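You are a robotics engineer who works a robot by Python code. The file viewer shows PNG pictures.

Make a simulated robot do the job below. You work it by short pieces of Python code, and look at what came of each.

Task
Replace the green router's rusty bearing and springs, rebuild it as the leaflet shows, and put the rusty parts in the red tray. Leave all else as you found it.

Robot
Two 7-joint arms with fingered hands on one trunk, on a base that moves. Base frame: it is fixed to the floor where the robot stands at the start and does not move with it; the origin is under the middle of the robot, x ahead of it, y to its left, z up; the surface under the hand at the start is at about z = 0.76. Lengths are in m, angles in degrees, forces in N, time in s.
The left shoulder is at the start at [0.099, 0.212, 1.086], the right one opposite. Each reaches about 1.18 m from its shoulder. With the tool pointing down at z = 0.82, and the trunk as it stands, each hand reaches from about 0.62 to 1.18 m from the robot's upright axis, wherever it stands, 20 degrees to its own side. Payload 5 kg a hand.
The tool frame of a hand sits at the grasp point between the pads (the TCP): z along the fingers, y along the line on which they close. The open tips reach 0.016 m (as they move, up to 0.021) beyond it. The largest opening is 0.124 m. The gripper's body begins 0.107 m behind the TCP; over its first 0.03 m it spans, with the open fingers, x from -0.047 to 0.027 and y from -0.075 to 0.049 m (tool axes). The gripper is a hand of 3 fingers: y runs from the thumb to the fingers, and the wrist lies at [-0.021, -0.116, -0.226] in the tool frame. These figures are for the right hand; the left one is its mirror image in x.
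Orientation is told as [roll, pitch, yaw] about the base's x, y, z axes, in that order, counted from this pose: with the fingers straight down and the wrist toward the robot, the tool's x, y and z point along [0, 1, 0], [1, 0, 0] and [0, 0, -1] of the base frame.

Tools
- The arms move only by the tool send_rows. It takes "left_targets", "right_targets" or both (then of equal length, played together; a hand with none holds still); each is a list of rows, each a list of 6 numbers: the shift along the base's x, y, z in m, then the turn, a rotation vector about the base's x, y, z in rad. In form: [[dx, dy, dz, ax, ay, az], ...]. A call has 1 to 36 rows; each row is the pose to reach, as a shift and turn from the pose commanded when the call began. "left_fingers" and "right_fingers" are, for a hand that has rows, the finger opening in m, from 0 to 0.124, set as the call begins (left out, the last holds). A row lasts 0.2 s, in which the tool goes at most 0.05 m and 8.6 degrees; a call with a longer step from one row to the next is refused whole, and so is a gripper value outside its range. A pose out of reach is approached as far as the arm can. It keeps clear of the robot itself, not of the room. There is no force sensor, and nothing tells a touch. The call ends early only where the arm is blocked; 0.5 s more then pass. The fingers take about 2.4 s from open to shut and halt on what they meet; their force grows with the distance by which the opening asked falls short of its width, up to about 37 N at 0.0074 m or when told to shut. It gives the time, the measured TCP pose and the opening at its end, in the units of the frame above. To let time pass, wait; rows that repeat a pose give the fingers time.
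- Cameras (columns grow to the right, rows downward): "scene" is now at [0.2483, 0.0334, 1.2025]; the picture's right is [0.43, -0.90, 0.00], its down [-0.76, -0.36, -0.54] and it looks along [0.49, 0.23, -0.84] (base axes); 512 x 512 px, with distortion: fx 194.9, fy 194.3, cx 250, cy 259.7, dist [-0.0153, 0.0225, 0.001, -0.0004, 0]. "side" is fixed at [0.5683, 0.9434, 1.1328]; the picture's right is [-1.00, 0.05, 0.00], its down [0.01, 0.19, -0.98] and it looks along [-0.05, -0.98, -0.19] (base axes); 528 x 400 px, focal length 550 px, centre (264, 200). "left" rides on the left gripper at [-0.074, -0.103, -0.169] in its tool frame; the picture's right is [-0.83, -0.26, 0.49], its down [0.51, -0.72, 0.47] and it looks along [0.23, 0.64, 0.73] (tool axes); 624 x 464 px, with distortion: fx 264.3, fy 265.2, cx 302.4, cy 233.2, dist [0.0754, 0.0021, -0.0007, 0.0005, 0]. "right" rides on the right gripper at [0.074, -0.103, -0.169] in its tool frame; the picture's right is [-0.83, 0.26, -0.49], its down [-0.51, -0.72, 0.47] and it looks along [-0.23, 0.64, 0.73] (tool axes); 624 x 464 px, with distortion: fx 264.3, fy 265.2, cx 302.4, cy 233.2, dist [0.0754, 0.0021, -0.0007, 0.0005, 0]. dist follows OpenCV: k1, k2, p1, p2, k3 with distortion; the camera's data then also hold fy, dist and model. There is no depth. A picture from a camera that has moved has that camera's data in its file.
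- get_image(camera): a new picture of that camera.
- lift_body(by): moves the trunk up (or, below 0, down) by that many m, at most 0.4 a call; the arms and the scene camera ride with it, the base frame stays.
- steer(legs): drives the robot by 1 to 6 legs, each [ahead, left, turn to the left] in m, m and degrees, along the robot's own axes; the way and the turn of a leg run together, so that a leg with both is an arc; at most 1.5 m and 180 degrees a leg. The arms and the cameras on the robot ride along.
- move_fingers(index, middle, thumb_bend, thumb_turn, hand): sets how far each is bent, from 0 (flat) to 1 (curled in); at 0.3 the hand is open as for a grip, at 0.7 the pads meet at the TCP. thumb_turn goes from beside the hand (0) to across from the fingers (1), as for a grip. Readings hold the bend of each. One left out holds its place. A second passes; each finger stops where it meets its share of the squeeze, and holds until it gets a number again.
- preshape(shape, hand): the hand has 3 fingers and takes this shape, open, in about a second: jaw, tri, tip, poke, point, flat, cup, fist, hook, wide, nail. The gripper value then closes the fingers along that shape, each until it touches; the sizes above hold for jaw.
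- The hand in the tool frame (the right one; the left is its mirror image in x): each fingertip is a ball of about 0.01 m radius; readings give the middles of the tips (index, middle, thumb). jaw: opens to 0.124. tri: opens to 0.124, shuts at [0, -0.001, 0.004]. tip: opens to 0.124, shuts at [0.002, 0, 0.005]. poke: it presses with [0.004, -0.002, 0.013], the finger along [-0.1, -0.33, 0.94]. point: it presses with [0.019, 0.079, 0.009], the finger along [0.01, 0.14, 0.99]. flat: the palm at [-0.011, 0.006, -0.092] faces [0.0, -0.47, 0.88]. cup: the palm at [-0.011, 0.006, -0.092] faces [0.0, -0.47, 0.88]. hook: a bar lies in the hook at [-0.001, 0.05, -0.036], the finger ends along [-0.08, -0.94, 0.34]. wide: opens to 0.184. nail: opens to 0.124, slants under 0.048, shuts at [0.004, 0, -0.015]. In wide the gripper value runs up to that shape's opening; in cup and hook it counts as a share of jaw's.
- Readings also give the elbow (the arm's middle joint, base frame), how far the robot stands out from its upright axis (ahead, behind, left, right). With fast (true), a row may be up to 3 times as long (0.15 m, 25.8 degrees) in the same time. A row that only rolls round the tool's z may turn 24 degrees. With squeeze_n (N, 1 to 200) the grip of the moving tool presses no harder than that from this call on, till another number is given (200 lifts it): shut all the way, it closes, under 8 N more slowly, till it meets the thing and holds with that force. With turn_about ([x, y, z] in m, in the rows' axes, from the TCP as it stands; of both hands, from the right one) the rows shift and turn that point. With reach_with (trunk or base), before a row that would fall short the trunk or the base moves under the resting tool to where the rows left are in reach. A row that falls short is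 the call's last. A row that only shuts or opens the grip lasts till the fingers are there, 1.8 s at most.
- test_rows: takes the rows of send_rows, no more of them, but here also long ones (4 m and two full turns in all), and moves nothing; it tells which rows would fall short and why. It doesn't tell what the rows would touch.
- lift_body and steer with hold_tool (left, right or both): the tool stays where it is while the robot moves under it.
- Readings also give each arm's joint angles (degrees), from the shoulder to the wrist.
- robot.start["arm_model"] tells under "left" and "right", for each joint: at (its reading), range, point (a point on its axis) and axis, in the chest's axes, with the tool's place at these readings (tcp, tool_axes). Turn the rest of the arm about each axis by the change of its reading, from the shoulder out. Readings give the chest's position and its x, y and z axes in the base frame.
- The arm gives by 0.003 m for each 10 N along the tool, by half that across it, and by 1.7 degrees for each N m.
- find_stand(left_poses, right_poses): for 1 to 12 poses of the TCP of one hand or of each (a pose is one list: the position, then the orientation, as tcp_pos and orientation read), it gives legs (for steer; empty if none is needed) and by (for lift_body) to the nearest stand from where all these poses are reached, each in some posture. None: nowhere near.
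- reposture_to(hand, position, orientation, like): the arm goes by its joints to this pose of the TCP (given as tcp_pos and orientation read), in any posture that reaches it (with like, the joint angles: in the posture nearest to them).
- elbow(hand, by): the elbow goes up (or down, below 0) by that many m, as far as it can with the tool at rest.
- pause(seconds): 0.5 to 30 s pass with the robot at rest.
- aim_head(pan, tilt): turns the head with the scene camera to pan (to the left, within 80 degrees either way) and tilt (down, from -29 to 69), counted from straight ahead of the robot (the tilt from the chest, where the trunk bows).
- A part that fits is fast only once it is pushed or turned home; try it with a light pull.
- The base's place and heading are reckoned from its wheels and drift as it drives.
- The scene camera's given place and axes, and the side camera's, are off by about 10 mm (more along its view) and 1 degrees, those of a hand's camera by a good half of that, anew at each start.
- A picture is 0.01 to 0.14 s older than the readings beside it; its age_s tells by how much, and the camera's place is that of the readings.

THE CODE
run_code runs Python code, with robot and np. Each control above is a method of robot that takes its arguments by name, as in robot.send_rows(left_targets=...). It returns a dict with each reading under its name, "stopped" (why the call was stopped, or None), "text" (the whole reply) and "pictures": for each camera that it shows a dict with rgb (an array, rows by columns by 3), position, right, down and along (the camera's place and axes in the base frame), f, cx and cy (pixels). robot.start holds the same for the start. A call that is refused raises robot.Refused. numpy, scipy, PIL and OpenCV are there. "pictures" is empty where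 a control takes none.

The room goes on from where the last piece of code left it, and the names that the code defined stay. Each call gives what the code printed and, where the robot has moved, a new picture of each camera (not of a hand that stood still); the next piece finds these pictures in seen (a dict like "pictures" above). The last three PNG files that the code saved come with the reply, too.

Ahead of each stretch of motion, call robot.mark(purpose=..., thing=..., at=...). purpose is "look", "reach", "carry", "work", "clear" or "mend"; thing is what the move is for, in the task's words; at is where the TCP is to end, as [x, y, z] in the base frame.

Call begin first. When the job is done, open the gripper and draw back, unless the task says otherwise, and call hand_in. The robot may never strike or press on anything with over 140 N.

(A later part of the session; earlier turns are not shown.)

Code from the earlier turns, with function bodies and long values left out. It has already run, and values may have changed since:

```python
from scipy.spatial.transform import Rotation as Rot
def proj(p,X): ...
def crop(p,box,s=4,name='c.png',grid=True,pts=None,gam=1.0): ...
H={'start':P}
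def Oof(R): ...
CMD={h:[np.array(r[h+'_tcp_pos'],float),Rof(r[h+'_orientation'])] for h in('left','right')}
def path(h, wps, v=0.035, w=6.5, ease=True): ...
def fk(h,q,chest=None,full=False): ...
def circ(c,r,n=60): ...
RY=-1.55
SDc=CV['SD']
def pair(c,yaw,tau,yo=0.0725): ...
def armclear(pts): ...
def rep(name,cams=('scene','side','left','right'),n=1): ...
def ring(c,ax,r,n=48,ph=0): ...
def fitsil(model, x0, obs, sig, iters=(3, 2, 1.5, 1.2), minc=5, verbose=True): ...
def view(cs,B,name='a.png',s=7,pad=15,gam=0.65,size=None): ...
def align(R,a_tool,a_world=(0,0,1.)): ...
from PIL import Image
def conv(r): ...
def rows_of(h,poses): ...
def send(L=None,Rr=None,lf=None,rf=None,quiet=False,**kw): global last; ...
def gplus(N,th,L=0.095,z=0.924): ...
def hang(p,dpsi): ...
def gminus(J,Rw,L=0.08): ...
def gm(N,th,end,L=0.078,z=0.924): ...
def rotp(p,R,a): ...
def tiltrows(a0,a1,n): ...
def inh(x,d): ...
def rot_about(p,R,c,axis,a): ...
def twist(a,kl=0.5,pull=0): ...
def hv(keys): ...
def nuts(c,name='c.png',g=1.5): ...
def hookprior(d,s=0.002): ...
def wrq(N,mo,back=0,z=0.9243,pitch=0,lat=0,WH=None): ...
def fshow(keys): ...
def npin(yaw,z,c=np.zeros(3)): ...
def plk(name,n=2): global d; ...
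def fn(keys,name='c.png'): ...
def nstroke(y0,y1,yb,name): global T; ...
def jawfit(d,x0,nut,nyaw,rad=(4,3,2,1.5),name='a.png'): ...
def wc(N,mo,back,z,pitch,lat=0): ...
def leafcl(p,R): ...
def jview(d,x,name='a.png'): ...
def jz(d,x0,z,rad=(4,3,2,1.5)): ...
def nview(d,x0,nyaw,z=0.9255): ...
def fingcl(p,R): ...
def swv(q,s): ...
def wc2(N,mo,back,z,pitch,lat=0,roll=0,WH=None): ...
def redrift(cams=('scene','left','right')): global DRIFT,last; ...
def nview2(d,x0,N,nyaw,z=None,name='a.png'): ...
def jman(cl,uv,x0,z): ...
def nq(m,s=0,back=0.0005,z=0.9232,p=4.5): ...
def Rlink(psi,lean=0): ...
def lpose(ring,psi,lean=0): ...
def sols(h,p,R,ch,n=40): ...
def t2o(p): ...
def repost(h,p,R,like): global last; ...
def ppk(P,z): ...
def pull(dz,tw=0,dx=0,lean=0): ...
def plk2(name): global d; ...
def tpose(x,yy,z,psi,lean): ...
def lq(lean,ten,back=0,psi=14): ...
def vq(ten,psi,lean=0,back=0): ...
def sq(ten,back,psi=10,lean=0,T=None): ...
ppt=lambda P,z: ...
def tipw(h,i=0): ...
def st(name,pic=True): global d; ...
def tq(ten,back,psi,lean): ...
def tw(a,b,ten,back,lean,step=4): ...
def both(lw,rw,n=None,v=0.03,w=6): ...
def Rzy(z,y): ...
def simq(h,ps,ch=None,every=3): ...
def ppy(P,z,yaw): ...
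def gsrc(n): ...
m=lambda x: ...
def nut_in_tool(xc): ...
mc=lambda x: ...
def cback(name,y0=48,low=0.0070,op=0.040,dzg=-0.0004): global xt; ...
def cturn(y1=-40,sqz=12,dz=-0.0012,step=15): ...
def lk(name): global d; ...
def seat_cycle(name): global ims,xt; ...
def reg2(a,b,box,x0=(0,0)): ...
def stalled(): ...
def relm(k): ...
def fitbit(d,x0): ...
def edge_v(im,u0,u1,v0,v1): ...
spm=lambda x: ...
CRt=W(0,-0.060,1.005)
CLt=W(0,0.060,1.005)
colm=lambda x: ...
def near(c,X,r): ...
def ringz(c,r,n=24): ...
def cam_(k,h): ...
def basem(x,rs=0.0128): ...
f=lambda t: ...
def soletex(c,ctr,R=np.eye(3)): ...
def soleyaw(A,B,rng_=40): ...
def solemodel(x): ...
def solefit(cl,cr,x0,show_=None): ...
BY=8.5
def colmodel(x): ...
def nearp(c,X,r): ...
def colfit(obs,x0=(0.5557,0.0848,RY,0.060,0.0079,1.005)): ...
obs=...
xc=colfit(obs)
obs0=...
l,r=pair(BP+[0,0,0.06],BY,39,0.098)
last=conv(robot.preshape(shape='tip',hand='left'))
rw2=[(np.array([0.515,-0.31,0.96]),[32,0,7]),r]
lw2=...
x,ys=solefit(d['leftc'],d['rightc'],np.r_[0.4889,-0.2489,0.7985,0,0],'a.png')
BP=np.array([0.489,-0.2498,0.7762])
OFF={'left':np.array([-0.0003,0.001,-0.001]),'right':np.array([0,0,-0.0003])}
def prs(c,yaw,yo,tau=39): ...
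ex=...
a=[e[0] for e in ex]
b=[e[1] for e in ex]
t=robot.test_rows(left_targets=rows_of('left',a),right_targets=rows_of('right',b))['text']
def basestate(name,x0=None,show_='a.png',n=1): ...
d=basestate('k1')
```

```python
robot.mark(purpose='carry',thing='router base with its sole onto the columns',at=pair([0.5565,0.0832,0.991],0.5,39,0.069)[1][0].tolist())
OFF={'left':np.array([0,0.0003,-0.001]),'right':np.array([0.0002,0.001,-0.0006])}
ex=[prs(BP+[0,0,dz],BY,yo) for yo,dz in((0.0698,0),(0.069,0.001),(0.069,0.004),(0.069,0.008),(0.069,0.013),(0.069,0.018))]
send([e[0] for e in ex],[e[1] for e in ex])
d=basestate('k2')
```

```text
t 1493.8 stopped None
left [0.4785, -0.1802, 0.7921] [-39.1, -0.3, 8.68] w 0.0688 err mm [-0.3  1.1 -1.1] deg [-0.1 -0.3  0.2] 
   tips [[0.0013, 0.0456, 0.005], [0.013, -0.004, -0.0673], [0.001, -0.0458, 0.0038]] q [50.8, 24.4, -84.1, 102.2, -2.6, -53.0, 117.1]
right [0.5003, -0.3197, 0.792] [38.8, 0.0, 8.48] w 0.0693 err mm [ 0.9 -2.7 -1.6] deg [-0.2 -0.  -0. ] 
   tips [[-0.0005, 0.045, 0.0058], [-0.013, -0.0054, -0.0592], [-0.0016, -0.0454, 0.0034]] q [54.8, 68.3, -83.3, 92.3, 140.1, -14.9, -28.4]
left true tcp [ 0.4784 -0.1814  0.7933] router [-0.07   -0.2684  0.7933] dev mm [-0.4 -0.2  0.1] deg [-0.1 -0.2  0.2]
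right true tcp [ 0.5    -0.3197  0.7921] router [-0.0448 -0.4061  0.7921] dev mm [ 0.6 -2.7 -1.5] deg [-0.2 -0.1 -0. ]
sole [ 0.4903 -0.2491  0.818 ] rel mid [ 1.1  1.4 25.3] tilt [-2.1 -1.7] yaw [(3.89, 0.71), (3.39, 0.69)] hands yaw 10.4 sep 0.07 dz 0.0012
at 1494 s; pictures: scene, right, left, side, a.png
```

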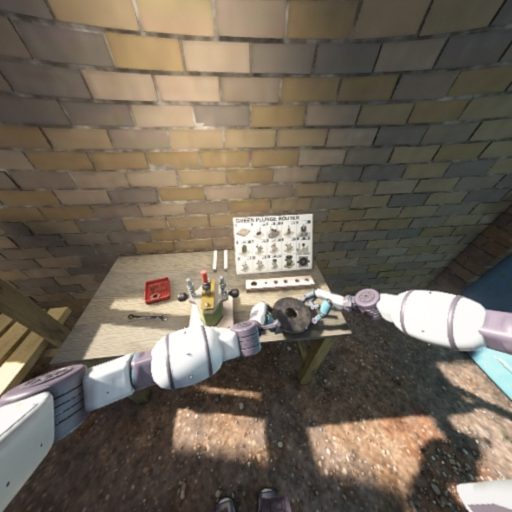

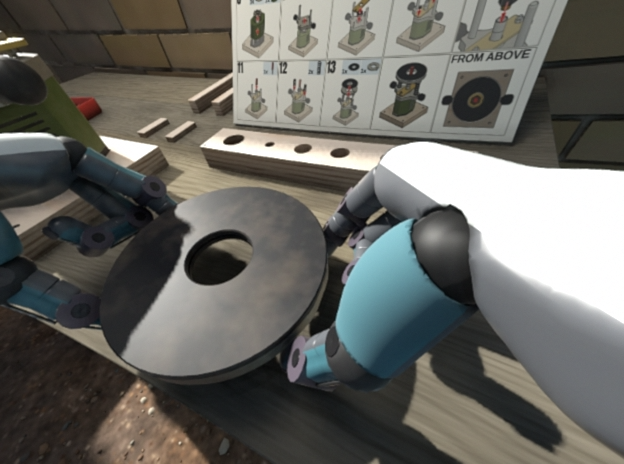

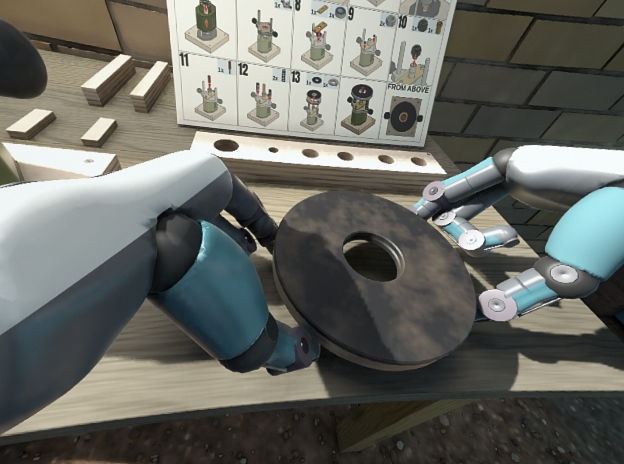

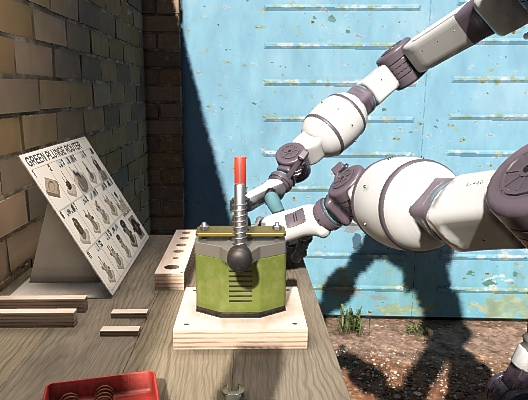

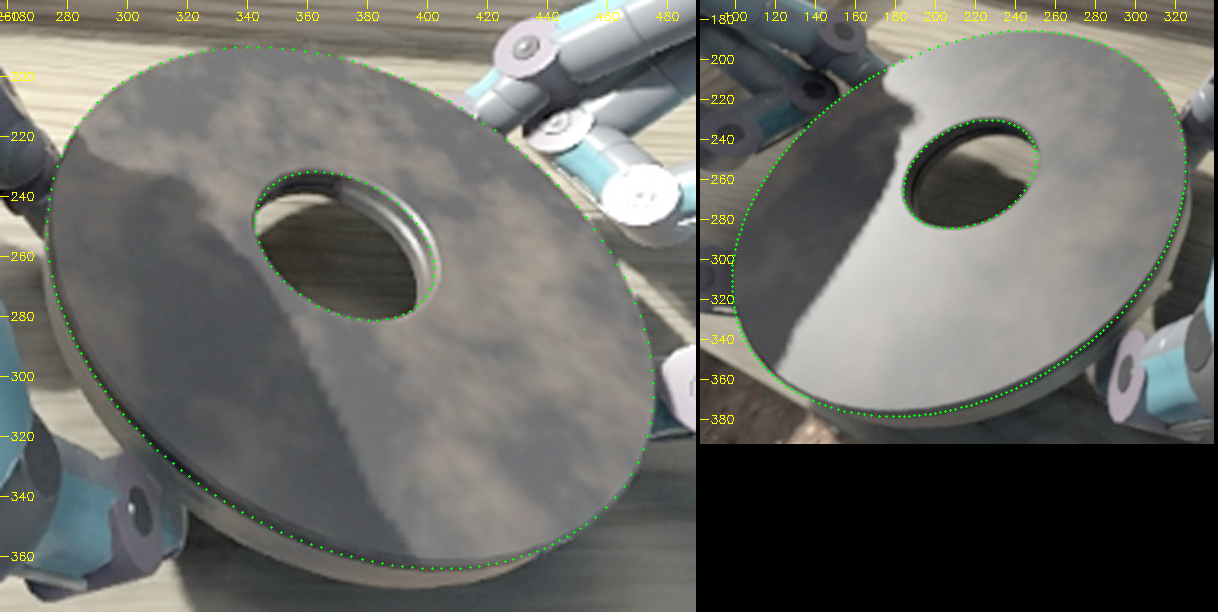

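```python
def solepose(d):
    x=d['sole'];ax=np.array([x[3],x[4],1.]);ax/=np.linalg.norm(ax)
    yaw=np.mean([y[0] for y in d['syaw']])
    return x[:3].copy(),align(np.eye(3),[0,0,1.],ax)@Rot.from_euler('z',yaw,degrees=True).as_matrix()
def grab(d):
    global GR
    p,R=solepose(d);GR={h:(R.T@(CMD[h][0]-p),R.T@CMD[h][1]) for h in('left','right')}
    return p,R
def hands(p,yaw,R=None):
    R=Rot.from_euler('z',yaw,degrees=True).as_matrix() if R is None else R
    return {h:(np.array(p)+R@GR[h][0],R@GR[h][1]) for h in GR}
def solepath(p0,R0,way,v=0.022,w=2):
    # rows for both hands from one path of the sole
    CMD['sole']=[np.array(p0),R0]
    ps=path('sole',[(q[0],Rot.from_euler('z',q[1],degrees=True).as_matrix())+tuple(q[2:]) for q in way],v,w);del CMD['sole']
    hs=[hands(p,0,R) for p,R in ps];return [h['left'] for h in hs],[h['right'] for h in hs]
p0,R0=grab(d)
SG=np.array([0.5558,0.0832,1.014])
way=[(p0+[0,0,0.05],3.6,0.016),(np.array([0.494,-0.247,1.0]),3.6),(np.array([0.50,-0.225,1.075]),3),(np.array([0.512,-0.17,1.103]),2),(np.array([0.55,0.04,1.103]),0),(np.r_[SG[:2],1.100],-0.1,0.016),(np.r_[SG[:2],1.085],-0.1,0.01)]
a,b=solepath(p0,R0,way);print(len(a),a[-1][0],Oof(a[-1][1]),b[-1][0],Oof(b[-1][1]))
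t=robot.test_rows(left_targets=rows_of('left',a[:36]),right_targets=rows_of('right',b[:36]))['text'];print(t[:200])
simq('left',a,every=6);simq('right',b,every=6);
```

```text
32 [0.5477 0.151  1.0586] [-40.4058   2.376    4.7308] [0.5595 0.0142 1.0623] [37.5942  2.376   4.7308]
every row is in reach
left fingertips at the last pose, as now bent (base frame): [[0.593, 0.15, 1.053], [0.542, 0.202, 1.102], [0.502, 0.143, 1.057]]
right fingertips at the last pose, as now bent (b
0 [ 0.479 -0.181  0.799] [ 51.  24. -83. 103.  -1. -53. 116.] e 0.0000 mg 41 wrist [ 0.34 -0.04  0.96] elb [0.22 0.38 1.02] [0.107 0.265]
6 [ 0.48  -0.181  0.903] [ 53.  26. -77. 112.   9. -62. 110.] e 0.0000 mg 32 wrist [ 0.35 -0.04  1.07] elb [0.23 0.39 1.04] [0.136 0.271]
12 [ 0.487 -0.163  1.03 ] [ 60.  27. -69. 121.  21. -72. 105.] e 0.0000 mg 23 wrist [ 0.36 -0.02  1.19] elb [0.26 0.4  1.08] [0.166 0.291]
18 [ 0.51  -0.056  1.077] [ 62.  40. -63. 125.  34. -66.  98.] e 0.0000 mg 19 wrist [0.38 0.09 1.24] elb [0.23 0.5  1.13] [0.205 0.35 ]
24 [0.535 0.071 1.077] [ 61.  55. -59. 123.  47. -53.  86.] e 0.0000 mg 21 wrist [0.41 0.22 1.24] elb [0.16 0.59 1.18] [0.223 0.431]
30 [0.548 0.151 1.062] [ 59.  63. -59. 119.  56. -44.  76.] e 0.0000 mg 25 wrist [0.43 0.3  1.22] elb [0.12 0.62 1.22] [0.248 0.482]
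31 [0.548 0.151 1.059] [ 59.  63. -59. 119.  56. -44.  76.] e 0.0000 mg 25 wrist [0.43 0.3  1.22] elb [0.12 0.62 1.21] [0.246 0.481]
0 [ 0.499 -0.317  0.799] [ 55.  69. -82.  93. 136. -15. -24.] e 0.0000 mg 28 wrist [ 0.41 -0.49  0.96] elb [ 0.08 -0.64  1.22] [0.151 0.516]
6 [ 0.5   -0.317  0.907] [ 68.  76. -87. 104. 113. -20.   6.] e 0.0000 mg 40 wrist [ 0.42 -0.49  1.08] elb [ 0.07 -0.66  1.28] [0.266 0.581]
12 [ 0.506 -0.299  1.034] [ 76.  80. -82. 112. 102. -30.  25.] e 0.0000 mg 32 wrist [ 0.42 -0.47  1.2 ] elb [ 0.05 -0.68  1.32] [0.392 0.623]
18 [ 0.526 -0.193  1.08 ] [ 80.  72. -80. 118.  79. -35.  54.] e 0.0000 mg 26 wrist [ 0.44 -0.36  1.25] elb [ 0.11 -0.65  1.3 ] [0.417 0.574]
24 [ 0.548 -0.066  1.08 ] [ 79.  58. -79. 118.  60. -42.  76.] e 0.0000 mg 26 wrist [ 0.45 -0.23  1.25] elb [ 0.2  -0.59  1.27] [0.315 0.487]
30 [0.56  0.014 1.066] [ 77.  48. -78. 116.  52. -47.  84.] e 0.0000 mg 28 wrist [ 0.46 -0.15  1.24] elb [ 0.26 -0.54  1.23] [0.251 0.429]
31 [0.56  0.014 1.062] [ 77.  48. -78. 115.  51. -47.  84.] e 0.0000 mg 29 wrist [ 0.46 -0.15  1.23] elb [ 0.25 -0.54  1.23] [0.248 0.427]
at 1494 s; pictures: scene, side
```

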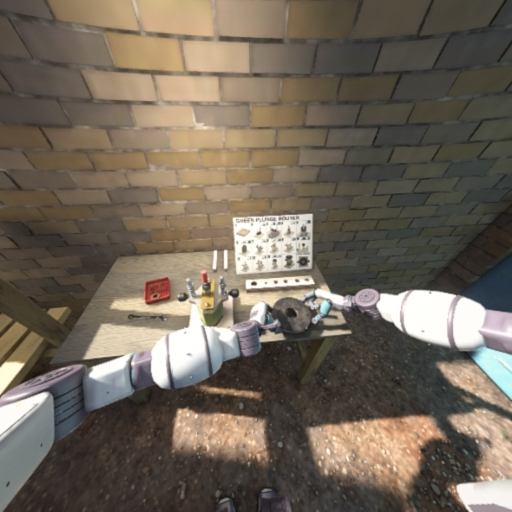

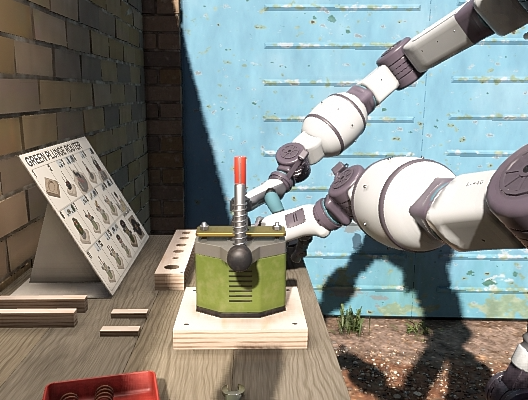

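```python
send(a,b)
d=basestate('k3',n=2)
crop(d['side'],(170,90,320,230),8,'b.png',gam=0.7);
```

```text
t 1500.7 stopped None
left [0.5487, 0.151, 1.0588] [-40.6, 2.0, 5.18] w 0.0766 err mm [1.  0.  0.2] deg [-0.2 -0.4  0.5] 
   tips [[-0.0005, 0.0494, 0.005], [0.012, -0.0047, -0.0596], [0.0022, -0.0493, 0.0027]] q [68.7, 64.7, -71.1, 119.5, 54.0, -39.1, 81.9]
right [0.5609, 0.0139, 1.0602] [37.4, 2.3, 4.68] w 0.0749 err mm [ 1.4 -0.3 -2.1] deg [-0.2 -0.1 -0. ] 
   tips [[0.0, 0.0499, 0.0051], [-0.0132, -0.0059, -0.0579], [-0.0033, -0.0485, 0.0039]] q [90.9, 48.4, -95.2, 115.5, 49.3, -39.1, 93.7]
left true tcp [0.5481 0.1501 1.0583] router [-0.0094  0.0649  1.0583] dev mm [ 0.3 -0.8 -0.3] deg [-0.1 -0.3  0.5]
right true tcp [0.5606 0.0141 1.0598] router [ 0.0068 -0.0707  1.0598] dev mm [ 1.1 -0.  -2.6] deg [-0.1 -0.2 -0.1]
sole [0.5563 0.0833 1.0824] rel mid [ 1.9  1.2 23.3] tilt [-0.8 -0.1] yaw [(-3.14, 0.71), (-3.39, 0.75)] hands yaw 6.82 sep 0.0683 dz -0.0015
at 1501 s; pictures: scene, right, left, side, a.png, b.png
```

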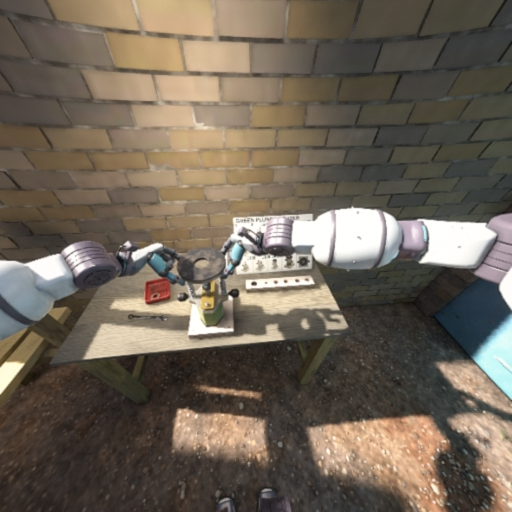

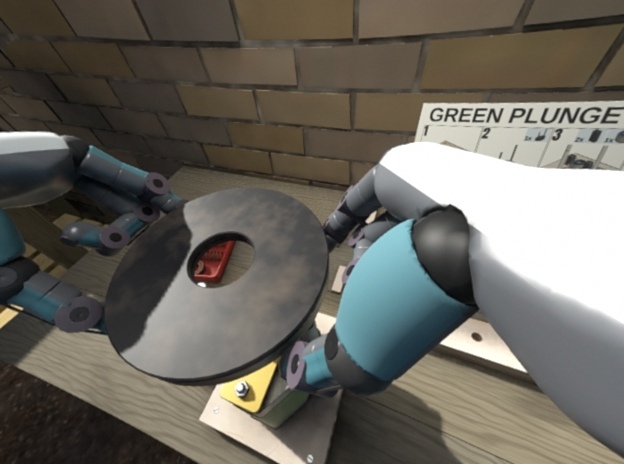

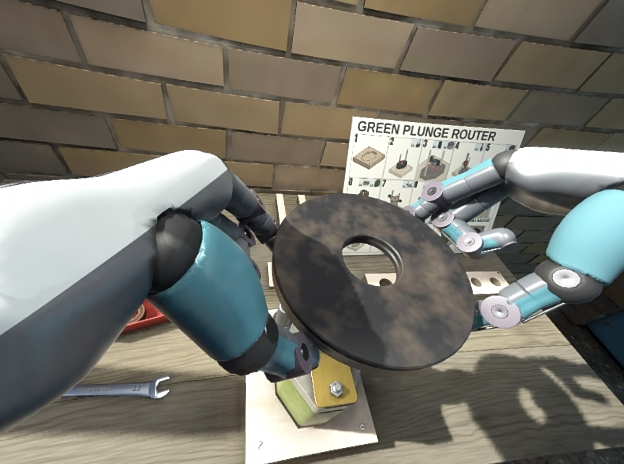

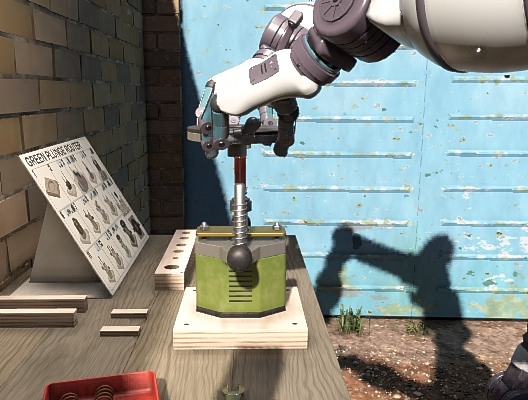

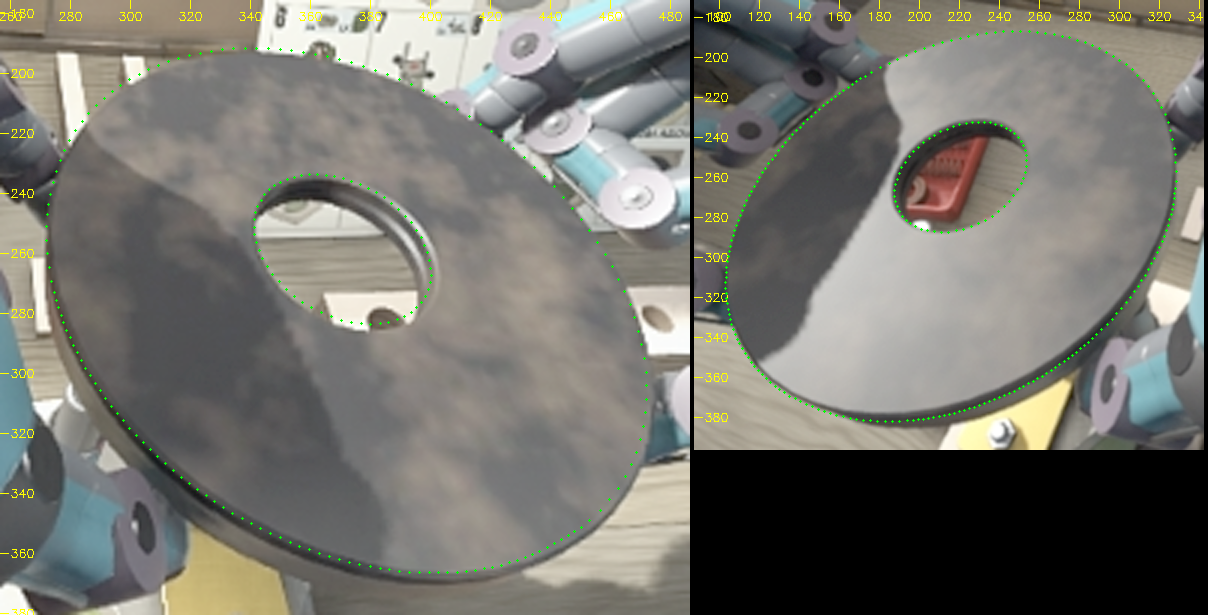

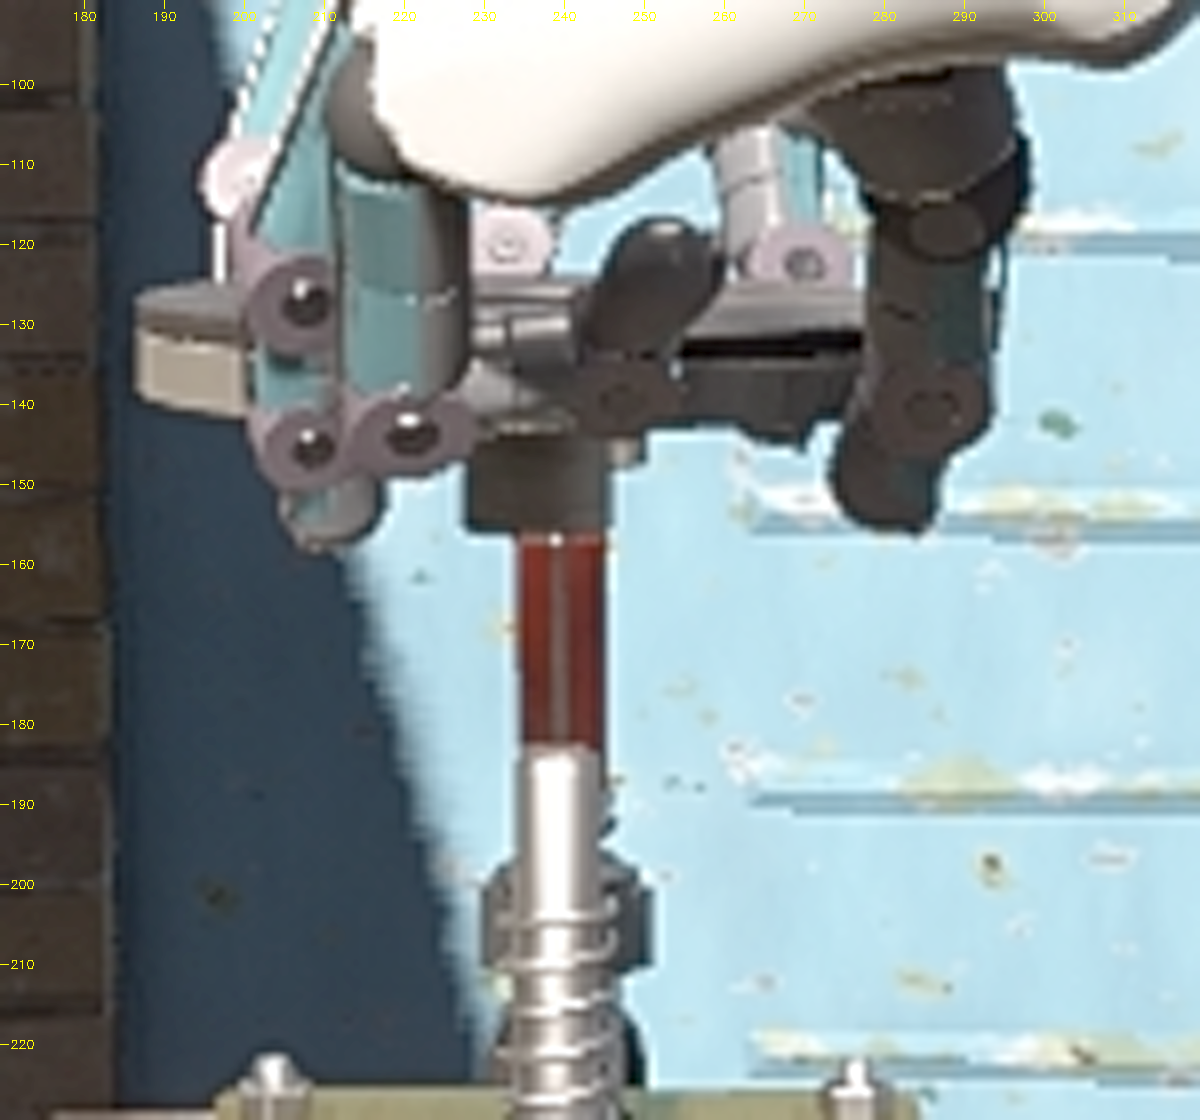

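```python
p0,R0=grab(d)
a,b=solepath(p0,R0,[(np.r_[SG[:2],1.066],-0.1),(np.r_[SG[:2],1.051],-0.1)],v=0.005,w=0.8)
print(len(a))
t=robot.test_rows(left_targets=rows_of('left',a),right_targets=rows_of('right',b))['text'];assert t.startswith('every row'),t
send(a,b)
d=basestate('k4',n=2)
crop(d['side'],(180,135,300,215),10,'b.png',gam=0.6);
```

```text
10
t 1503.1 stopped None
left [0.5431, 0.1508, 1.0279] [-40.5, 3.1, 7.98] w 0.0767 err mm [-0.1  0.6  0.7] deg [-0.  -0.1  0.1] 
   tips [[-0.0005, 0.0494, 0.005], [0.012, -0.0047, -0.0596], [0.0022, -0.0493, 0.0027]] q [64.9, 63.9, -70.6, 119.7, 47.6, -39.7, 87.5]
right [0.5644, 0.0126, 1.0301] [37.3, 3.2, 7.78] w 0.0752 err mm [ 1.8 -1.7 -1. ] deg [-0.2  0.  -0.1] 
   tips [[0.0, 0.0499, 0.0051], [-0.0132, -0.0059, -0.0579], [-0.0029, -0.0502, 0.0031]] q [90.2, 47.4, -97.7, 111.9, 53.0, -34.3, 87.6]
left true tcp [0.5432 0.1494 1.0276] router [-0.0143  0.064   1.0276] dev mm [-0.1 -0.8  0.4] deg [ 0.2 -0.1  0. ]
right true tcp [0.5639 0.0132 1.0297] router [ 0.0101 -0.0715  1.0297] dev mm [ 1.3 -1.1 -1.4] deg [-0.  -0.1 -0.1]
sole [0.555  0.083  1.0518] rel mid [ 1.4  1.7 23.1] tilt [0.1 0.2] yaw [(0.28, 0.74), (-0.16, 0.74)] hands yaw 10.21 sep 0.0689 dz -0.0021
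at 1503 s; pictures: scene, right, left, side, a.png, b.png
```

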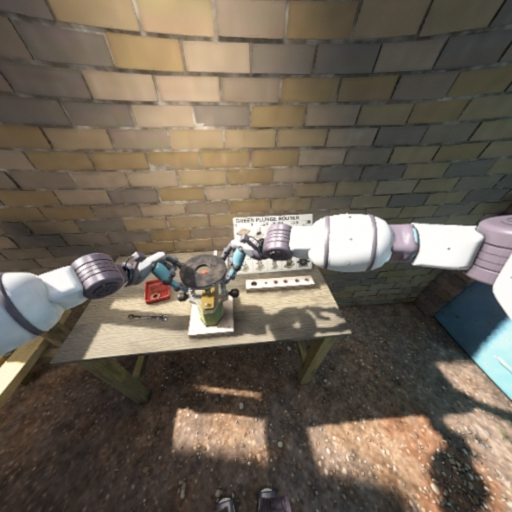

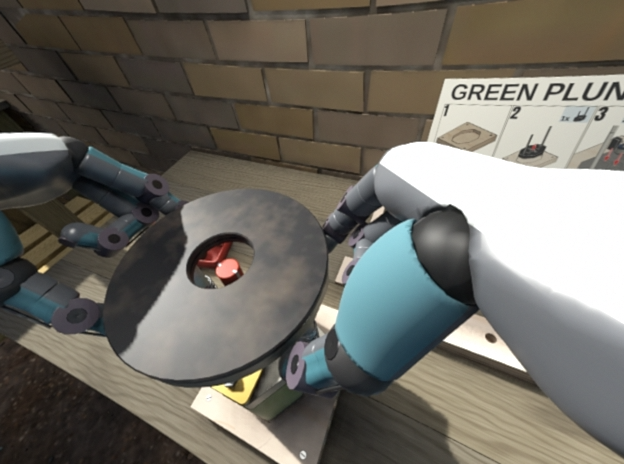

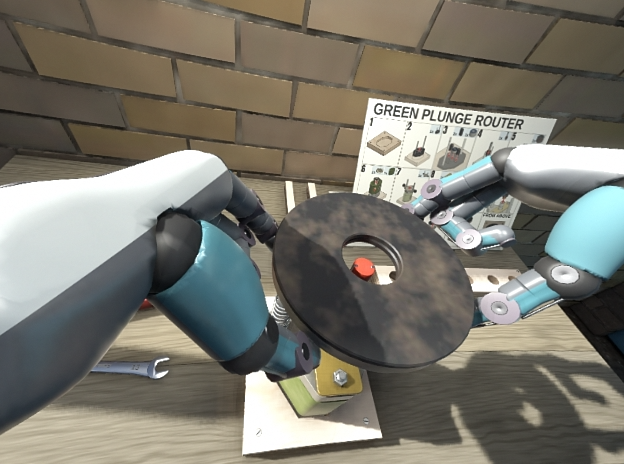

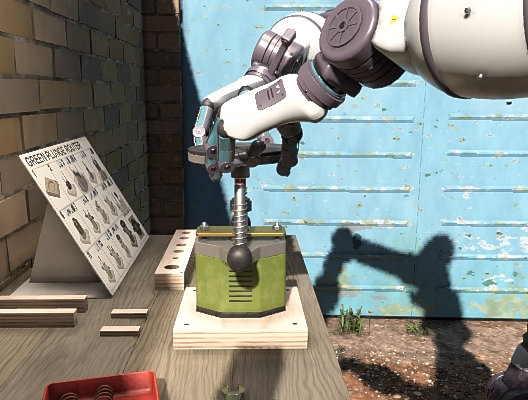

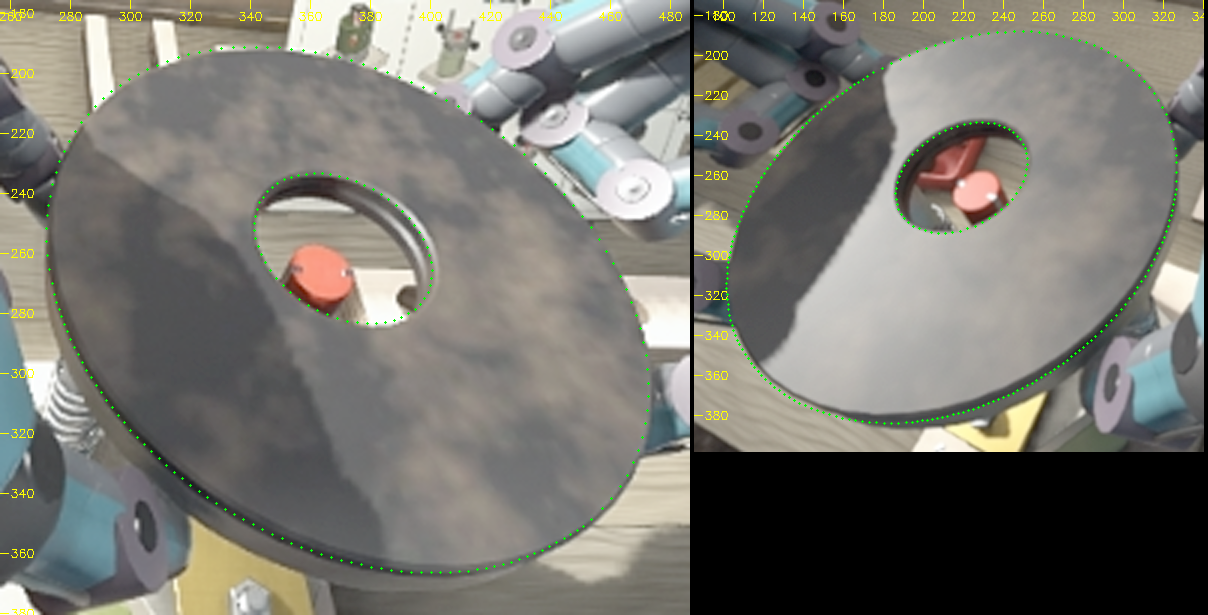

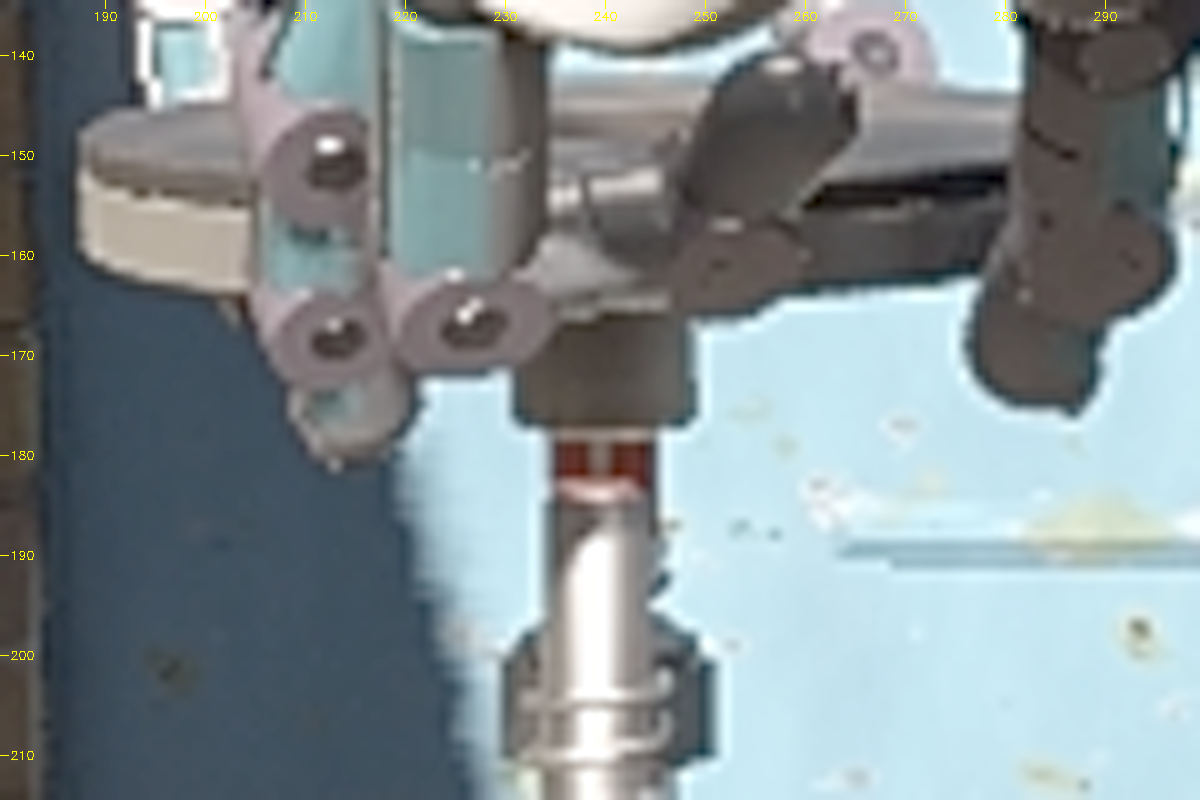

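```python
def redtop(c,X0,r=14):
    def mdl(x): return [circ(x[:3],0.009,48)]
    return mdl
def bitfit(cl,cr,x0):
    mdl=lambda x:[circ(x[:3],0.009,48)]
    obs=[(c,0,(lambda p,m=proj(c,x0)[0]:p[:,1]<m[1]+4)) for c in(cl,cr)]
    return fitsil(mdl,np.array(x0),obs,[.002,.002,.002],iters=(3,2,1.5,1.2),verbose=False)
def solefit2(cl,cr,x0):
    def mdl(x):
        ax=np.array([x[3],x[4],1.]);ax/=np.linalg.norm(ax)
        return [ring(x[:3],ax,x[5],60),ring(x[:3],ax,x[6],160)]
    obs=[]
    for c in(cl,cr):
        m=proj(c,x0[:3])[0];obs+=[(c,0,lambda p,m=m:p[:,1]>m[1]-2),(c,1,lambda p,m=m:p[:,1]<m[1]-5)]
    return fitsil(mdl,np.r_[x0[:5],0.025,0.08],obs,[.003]*3+[.03,.03,.0005,.0005],iters=(4,3,2,1.5,1.2),minc=8),mdl
for k,x0,b0 in(('g3',np.r_[0.5556,0.0851,1.0141,0,0],[0.5556,0.0851,1.039]),('k4',d['sole'],[0.5558,0.0832,1.039])):
    cl,cr=cam_(k,'left'),cam_(k,'right');bt=bitfit(cl,cr,b0);x,mdl=solefit2(cl,cr,x0)
    print(k,'bit',bt,'sole',x.round(4),'diff mm',((x[:2]-bt[:2])*1e3).round(1))
view([cl,cr],[mdl(x)[0],circ(bt,0.009,48)],'a.png',size=760)
```

```text
fit n [40, 108, 44, 109] med px 0.25
g3 bit [0.5563 0.0852 1.0387] sole [ 0.5562  0.0851  1.0142 -0.0005 -0.002   0.0255  0.0805] diff mm [-0.1 -0.1]
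fit n [44, 107, 51, 118] med px 0.31
k4 bit [0.5559 0.0836 1.0373] sole [ 0.5555  0.083   1.0522  0.0127 -0.0006  0.0254  0.0803] diff mm [-0.4 -0.6]
at 1503 s; pictures: a.png
```

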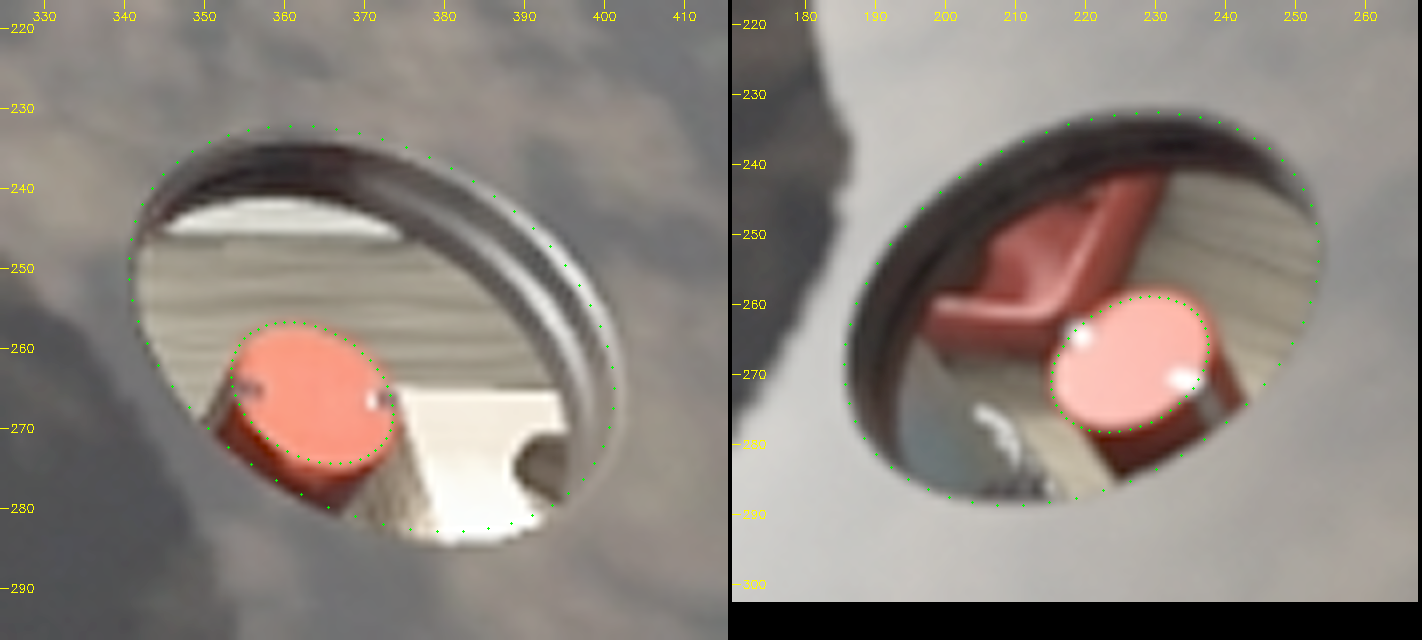

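```python
def bshift(dvs):
    return [(CMD['left'][0]+np.array(v),CMD['left'][1]) for v in dvs],[(CMD['right'][0]+np.array(v),CMD['right'][1]) for v in dvs]
a,b=bshift([[0.0005,0.0005,-z] for z in(0.002,0.0045,0.007,0.009,0.011,0.013,0.0145)])
send(a,b)
d=basestate('k5',n=2)
crop(d['side'],(180,135,300,215),10,'b.png',gam=0.6);
```

```text
t 1504.8 stopped None
left [0.5445, 0.1515, 1.0126] [-40.5, 3.1, 7.98] w 0.0769 err mm [ 0.8  0.8 -0.1] deg [-0.  -0.1  0.1] 
   tips [[-0.0005, 0.0494, 0.005], [0.012, -0.0047, -0.0596], [0.0022, -0.0493, 0.0027]] q [64.6, 63.7, -71.9, 118.9, 46.1, -38.3, 88.2]
right [0.564, 0.0132, 1.0148] [37.6, 3.2, 7.78] w 0.0753 err mm [ 0.9 -1.6 -1.8] deg [ 0.1  0.  -0.1] 
   tips [[0.0, 0.0499, 0.0051], [-0.0132, -0.0059, -0.0579], [-0.0029, -0.0502, 0.0031]] q [89.4, 47.1, -98.4, 111.3, 51.2, -33.4, 88.7]
left true tcp [0.5433 0.1499 1.0131] router [-0.0142  0.0645  1.0131] dev mm [-0.5 -0.8  0.4] deg [ 0.2 -0.   0. ]
right true tcp [0.5639 0.0136 1.0146] router [ 0.0101 -0.0712  1.0146] dev mm [ 0.8 -1.2 -2. ] deg [ 0.   0.  -0.1]
sole [0.5557 0.0834 1.0368] rel mid [ 2.1  1.6 22.9] tilt [0.1 0.3] yaw [(-0.01, 0.73), (-0.37, 0.74)] hands yaw 10.17 sep 0.0689 dz -0.0015
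at 1505 s; pictures: scene, right, left, side, a.png, b.png
```

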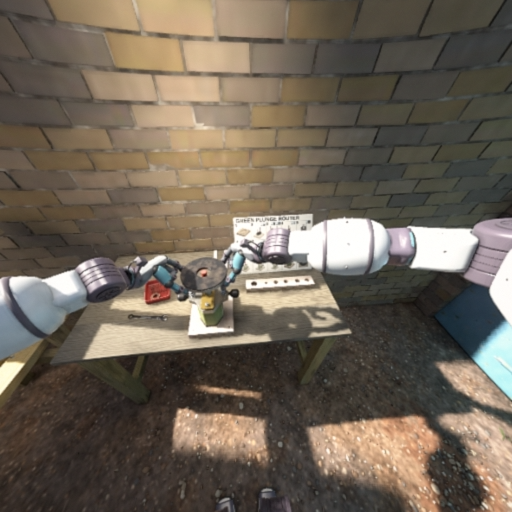

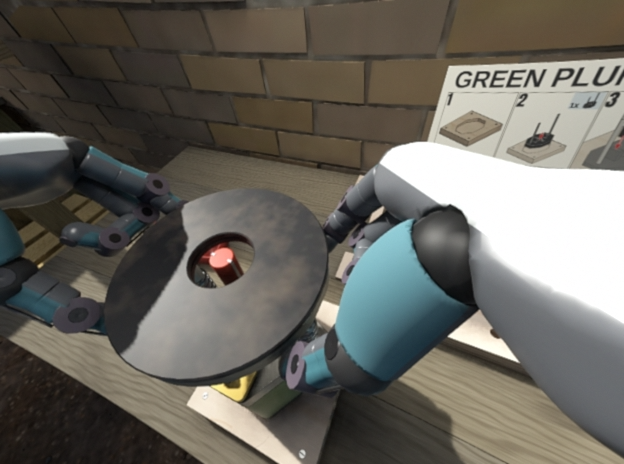

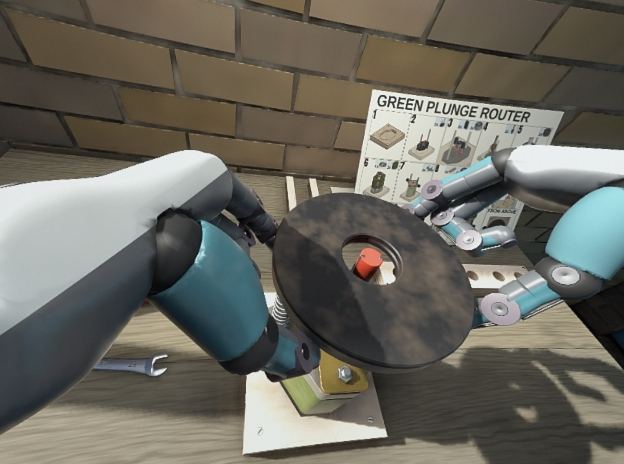

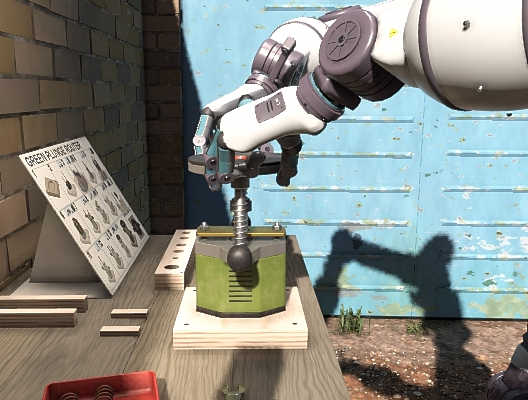

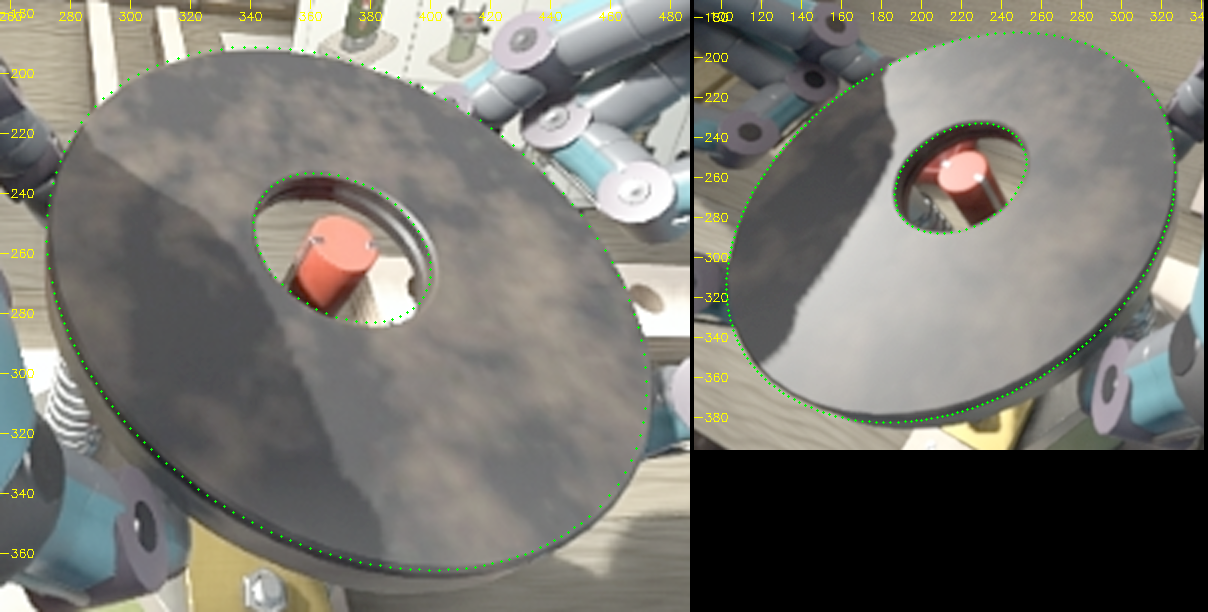

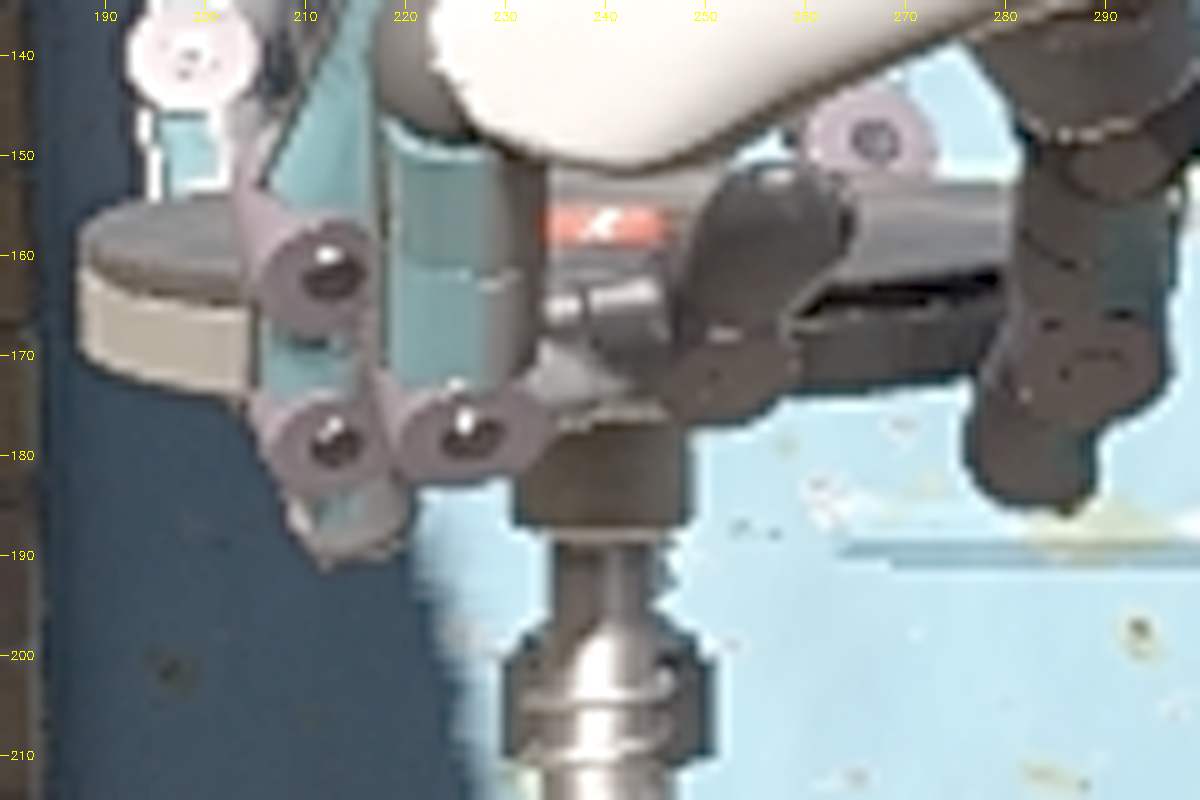

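```python
a,b=bshift([[0,0,-z] for z in(0.002,0.005,0.009,0.013,0.017,0.020,0.022,0.0235,0.0245)])
send(a,b)
d=basestate('k6',n=2)
a_=crop(H['g3']['side'],(180,145,300,225),7,None,gam=0.6);b_=crop(d['side'],(180,145,300,225),7,None,gam=0.6)
Image.fromarray(np.hstack([a_,b_])).save('b.png')
```

```text
t 1506.8 stopped None
left [0.5449, 0.1505, 0.9886] [-40.4, 3.0, 7.78] w 0.0768 err mm [ 1.2 -0.2  0.4] deg [ 0.1 -0.2 -0.1] 
   tips [[0.0005, 0.0478, 0.0048], [0.012, -0.0047, -0.0596], [0.0022, -0.0493, 0.0027]] q [62.3, 62.9, -72.0, 117.4, 43.9, -36.6, 88.4]
right [0.5637, 0.0135, 0.9925] [37.5, 3.1, 7.88] w 0.0753 err mm [ 0.6 -1.3  0.4] deg [-0.  -0.1 -0. ] 
   tips [[0.0, 0.0499, 0.0051], [-0.0132, -0.0059, -0.0579], [-0.0029, -0.0502, 0.0031]] q [86.9, 46.7, -98.1, 110.1, 48.9, -32.4, 88.9]
left true tcp [0.5445 0.1494 0.9885] router [-0.013   0.0641  0.9885] dev mm [ 0.8 -1.3  0.3] deg [ 0.1 -0.2 -0.1]
right true tcp [0.5633 0.013  0.992 ] router [ 0.0096 -0.0718  0.992 ] dev mm [ 0.3 -1.8 -0.1] deg [ 0.  -0.1 -0.1]
sole [0.5553 0.083  1.0142] rel mid [ 1.5  1.9 24. ] tilt [-0.3 -0.1] yaw [(-0.08, 0.76), (-0.51, 0.74)] hands yaw 9.42 sep 0.0689 dz -0.0035
at 1507 s; pictures: scene, right, left, side, a.png, b.png
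```

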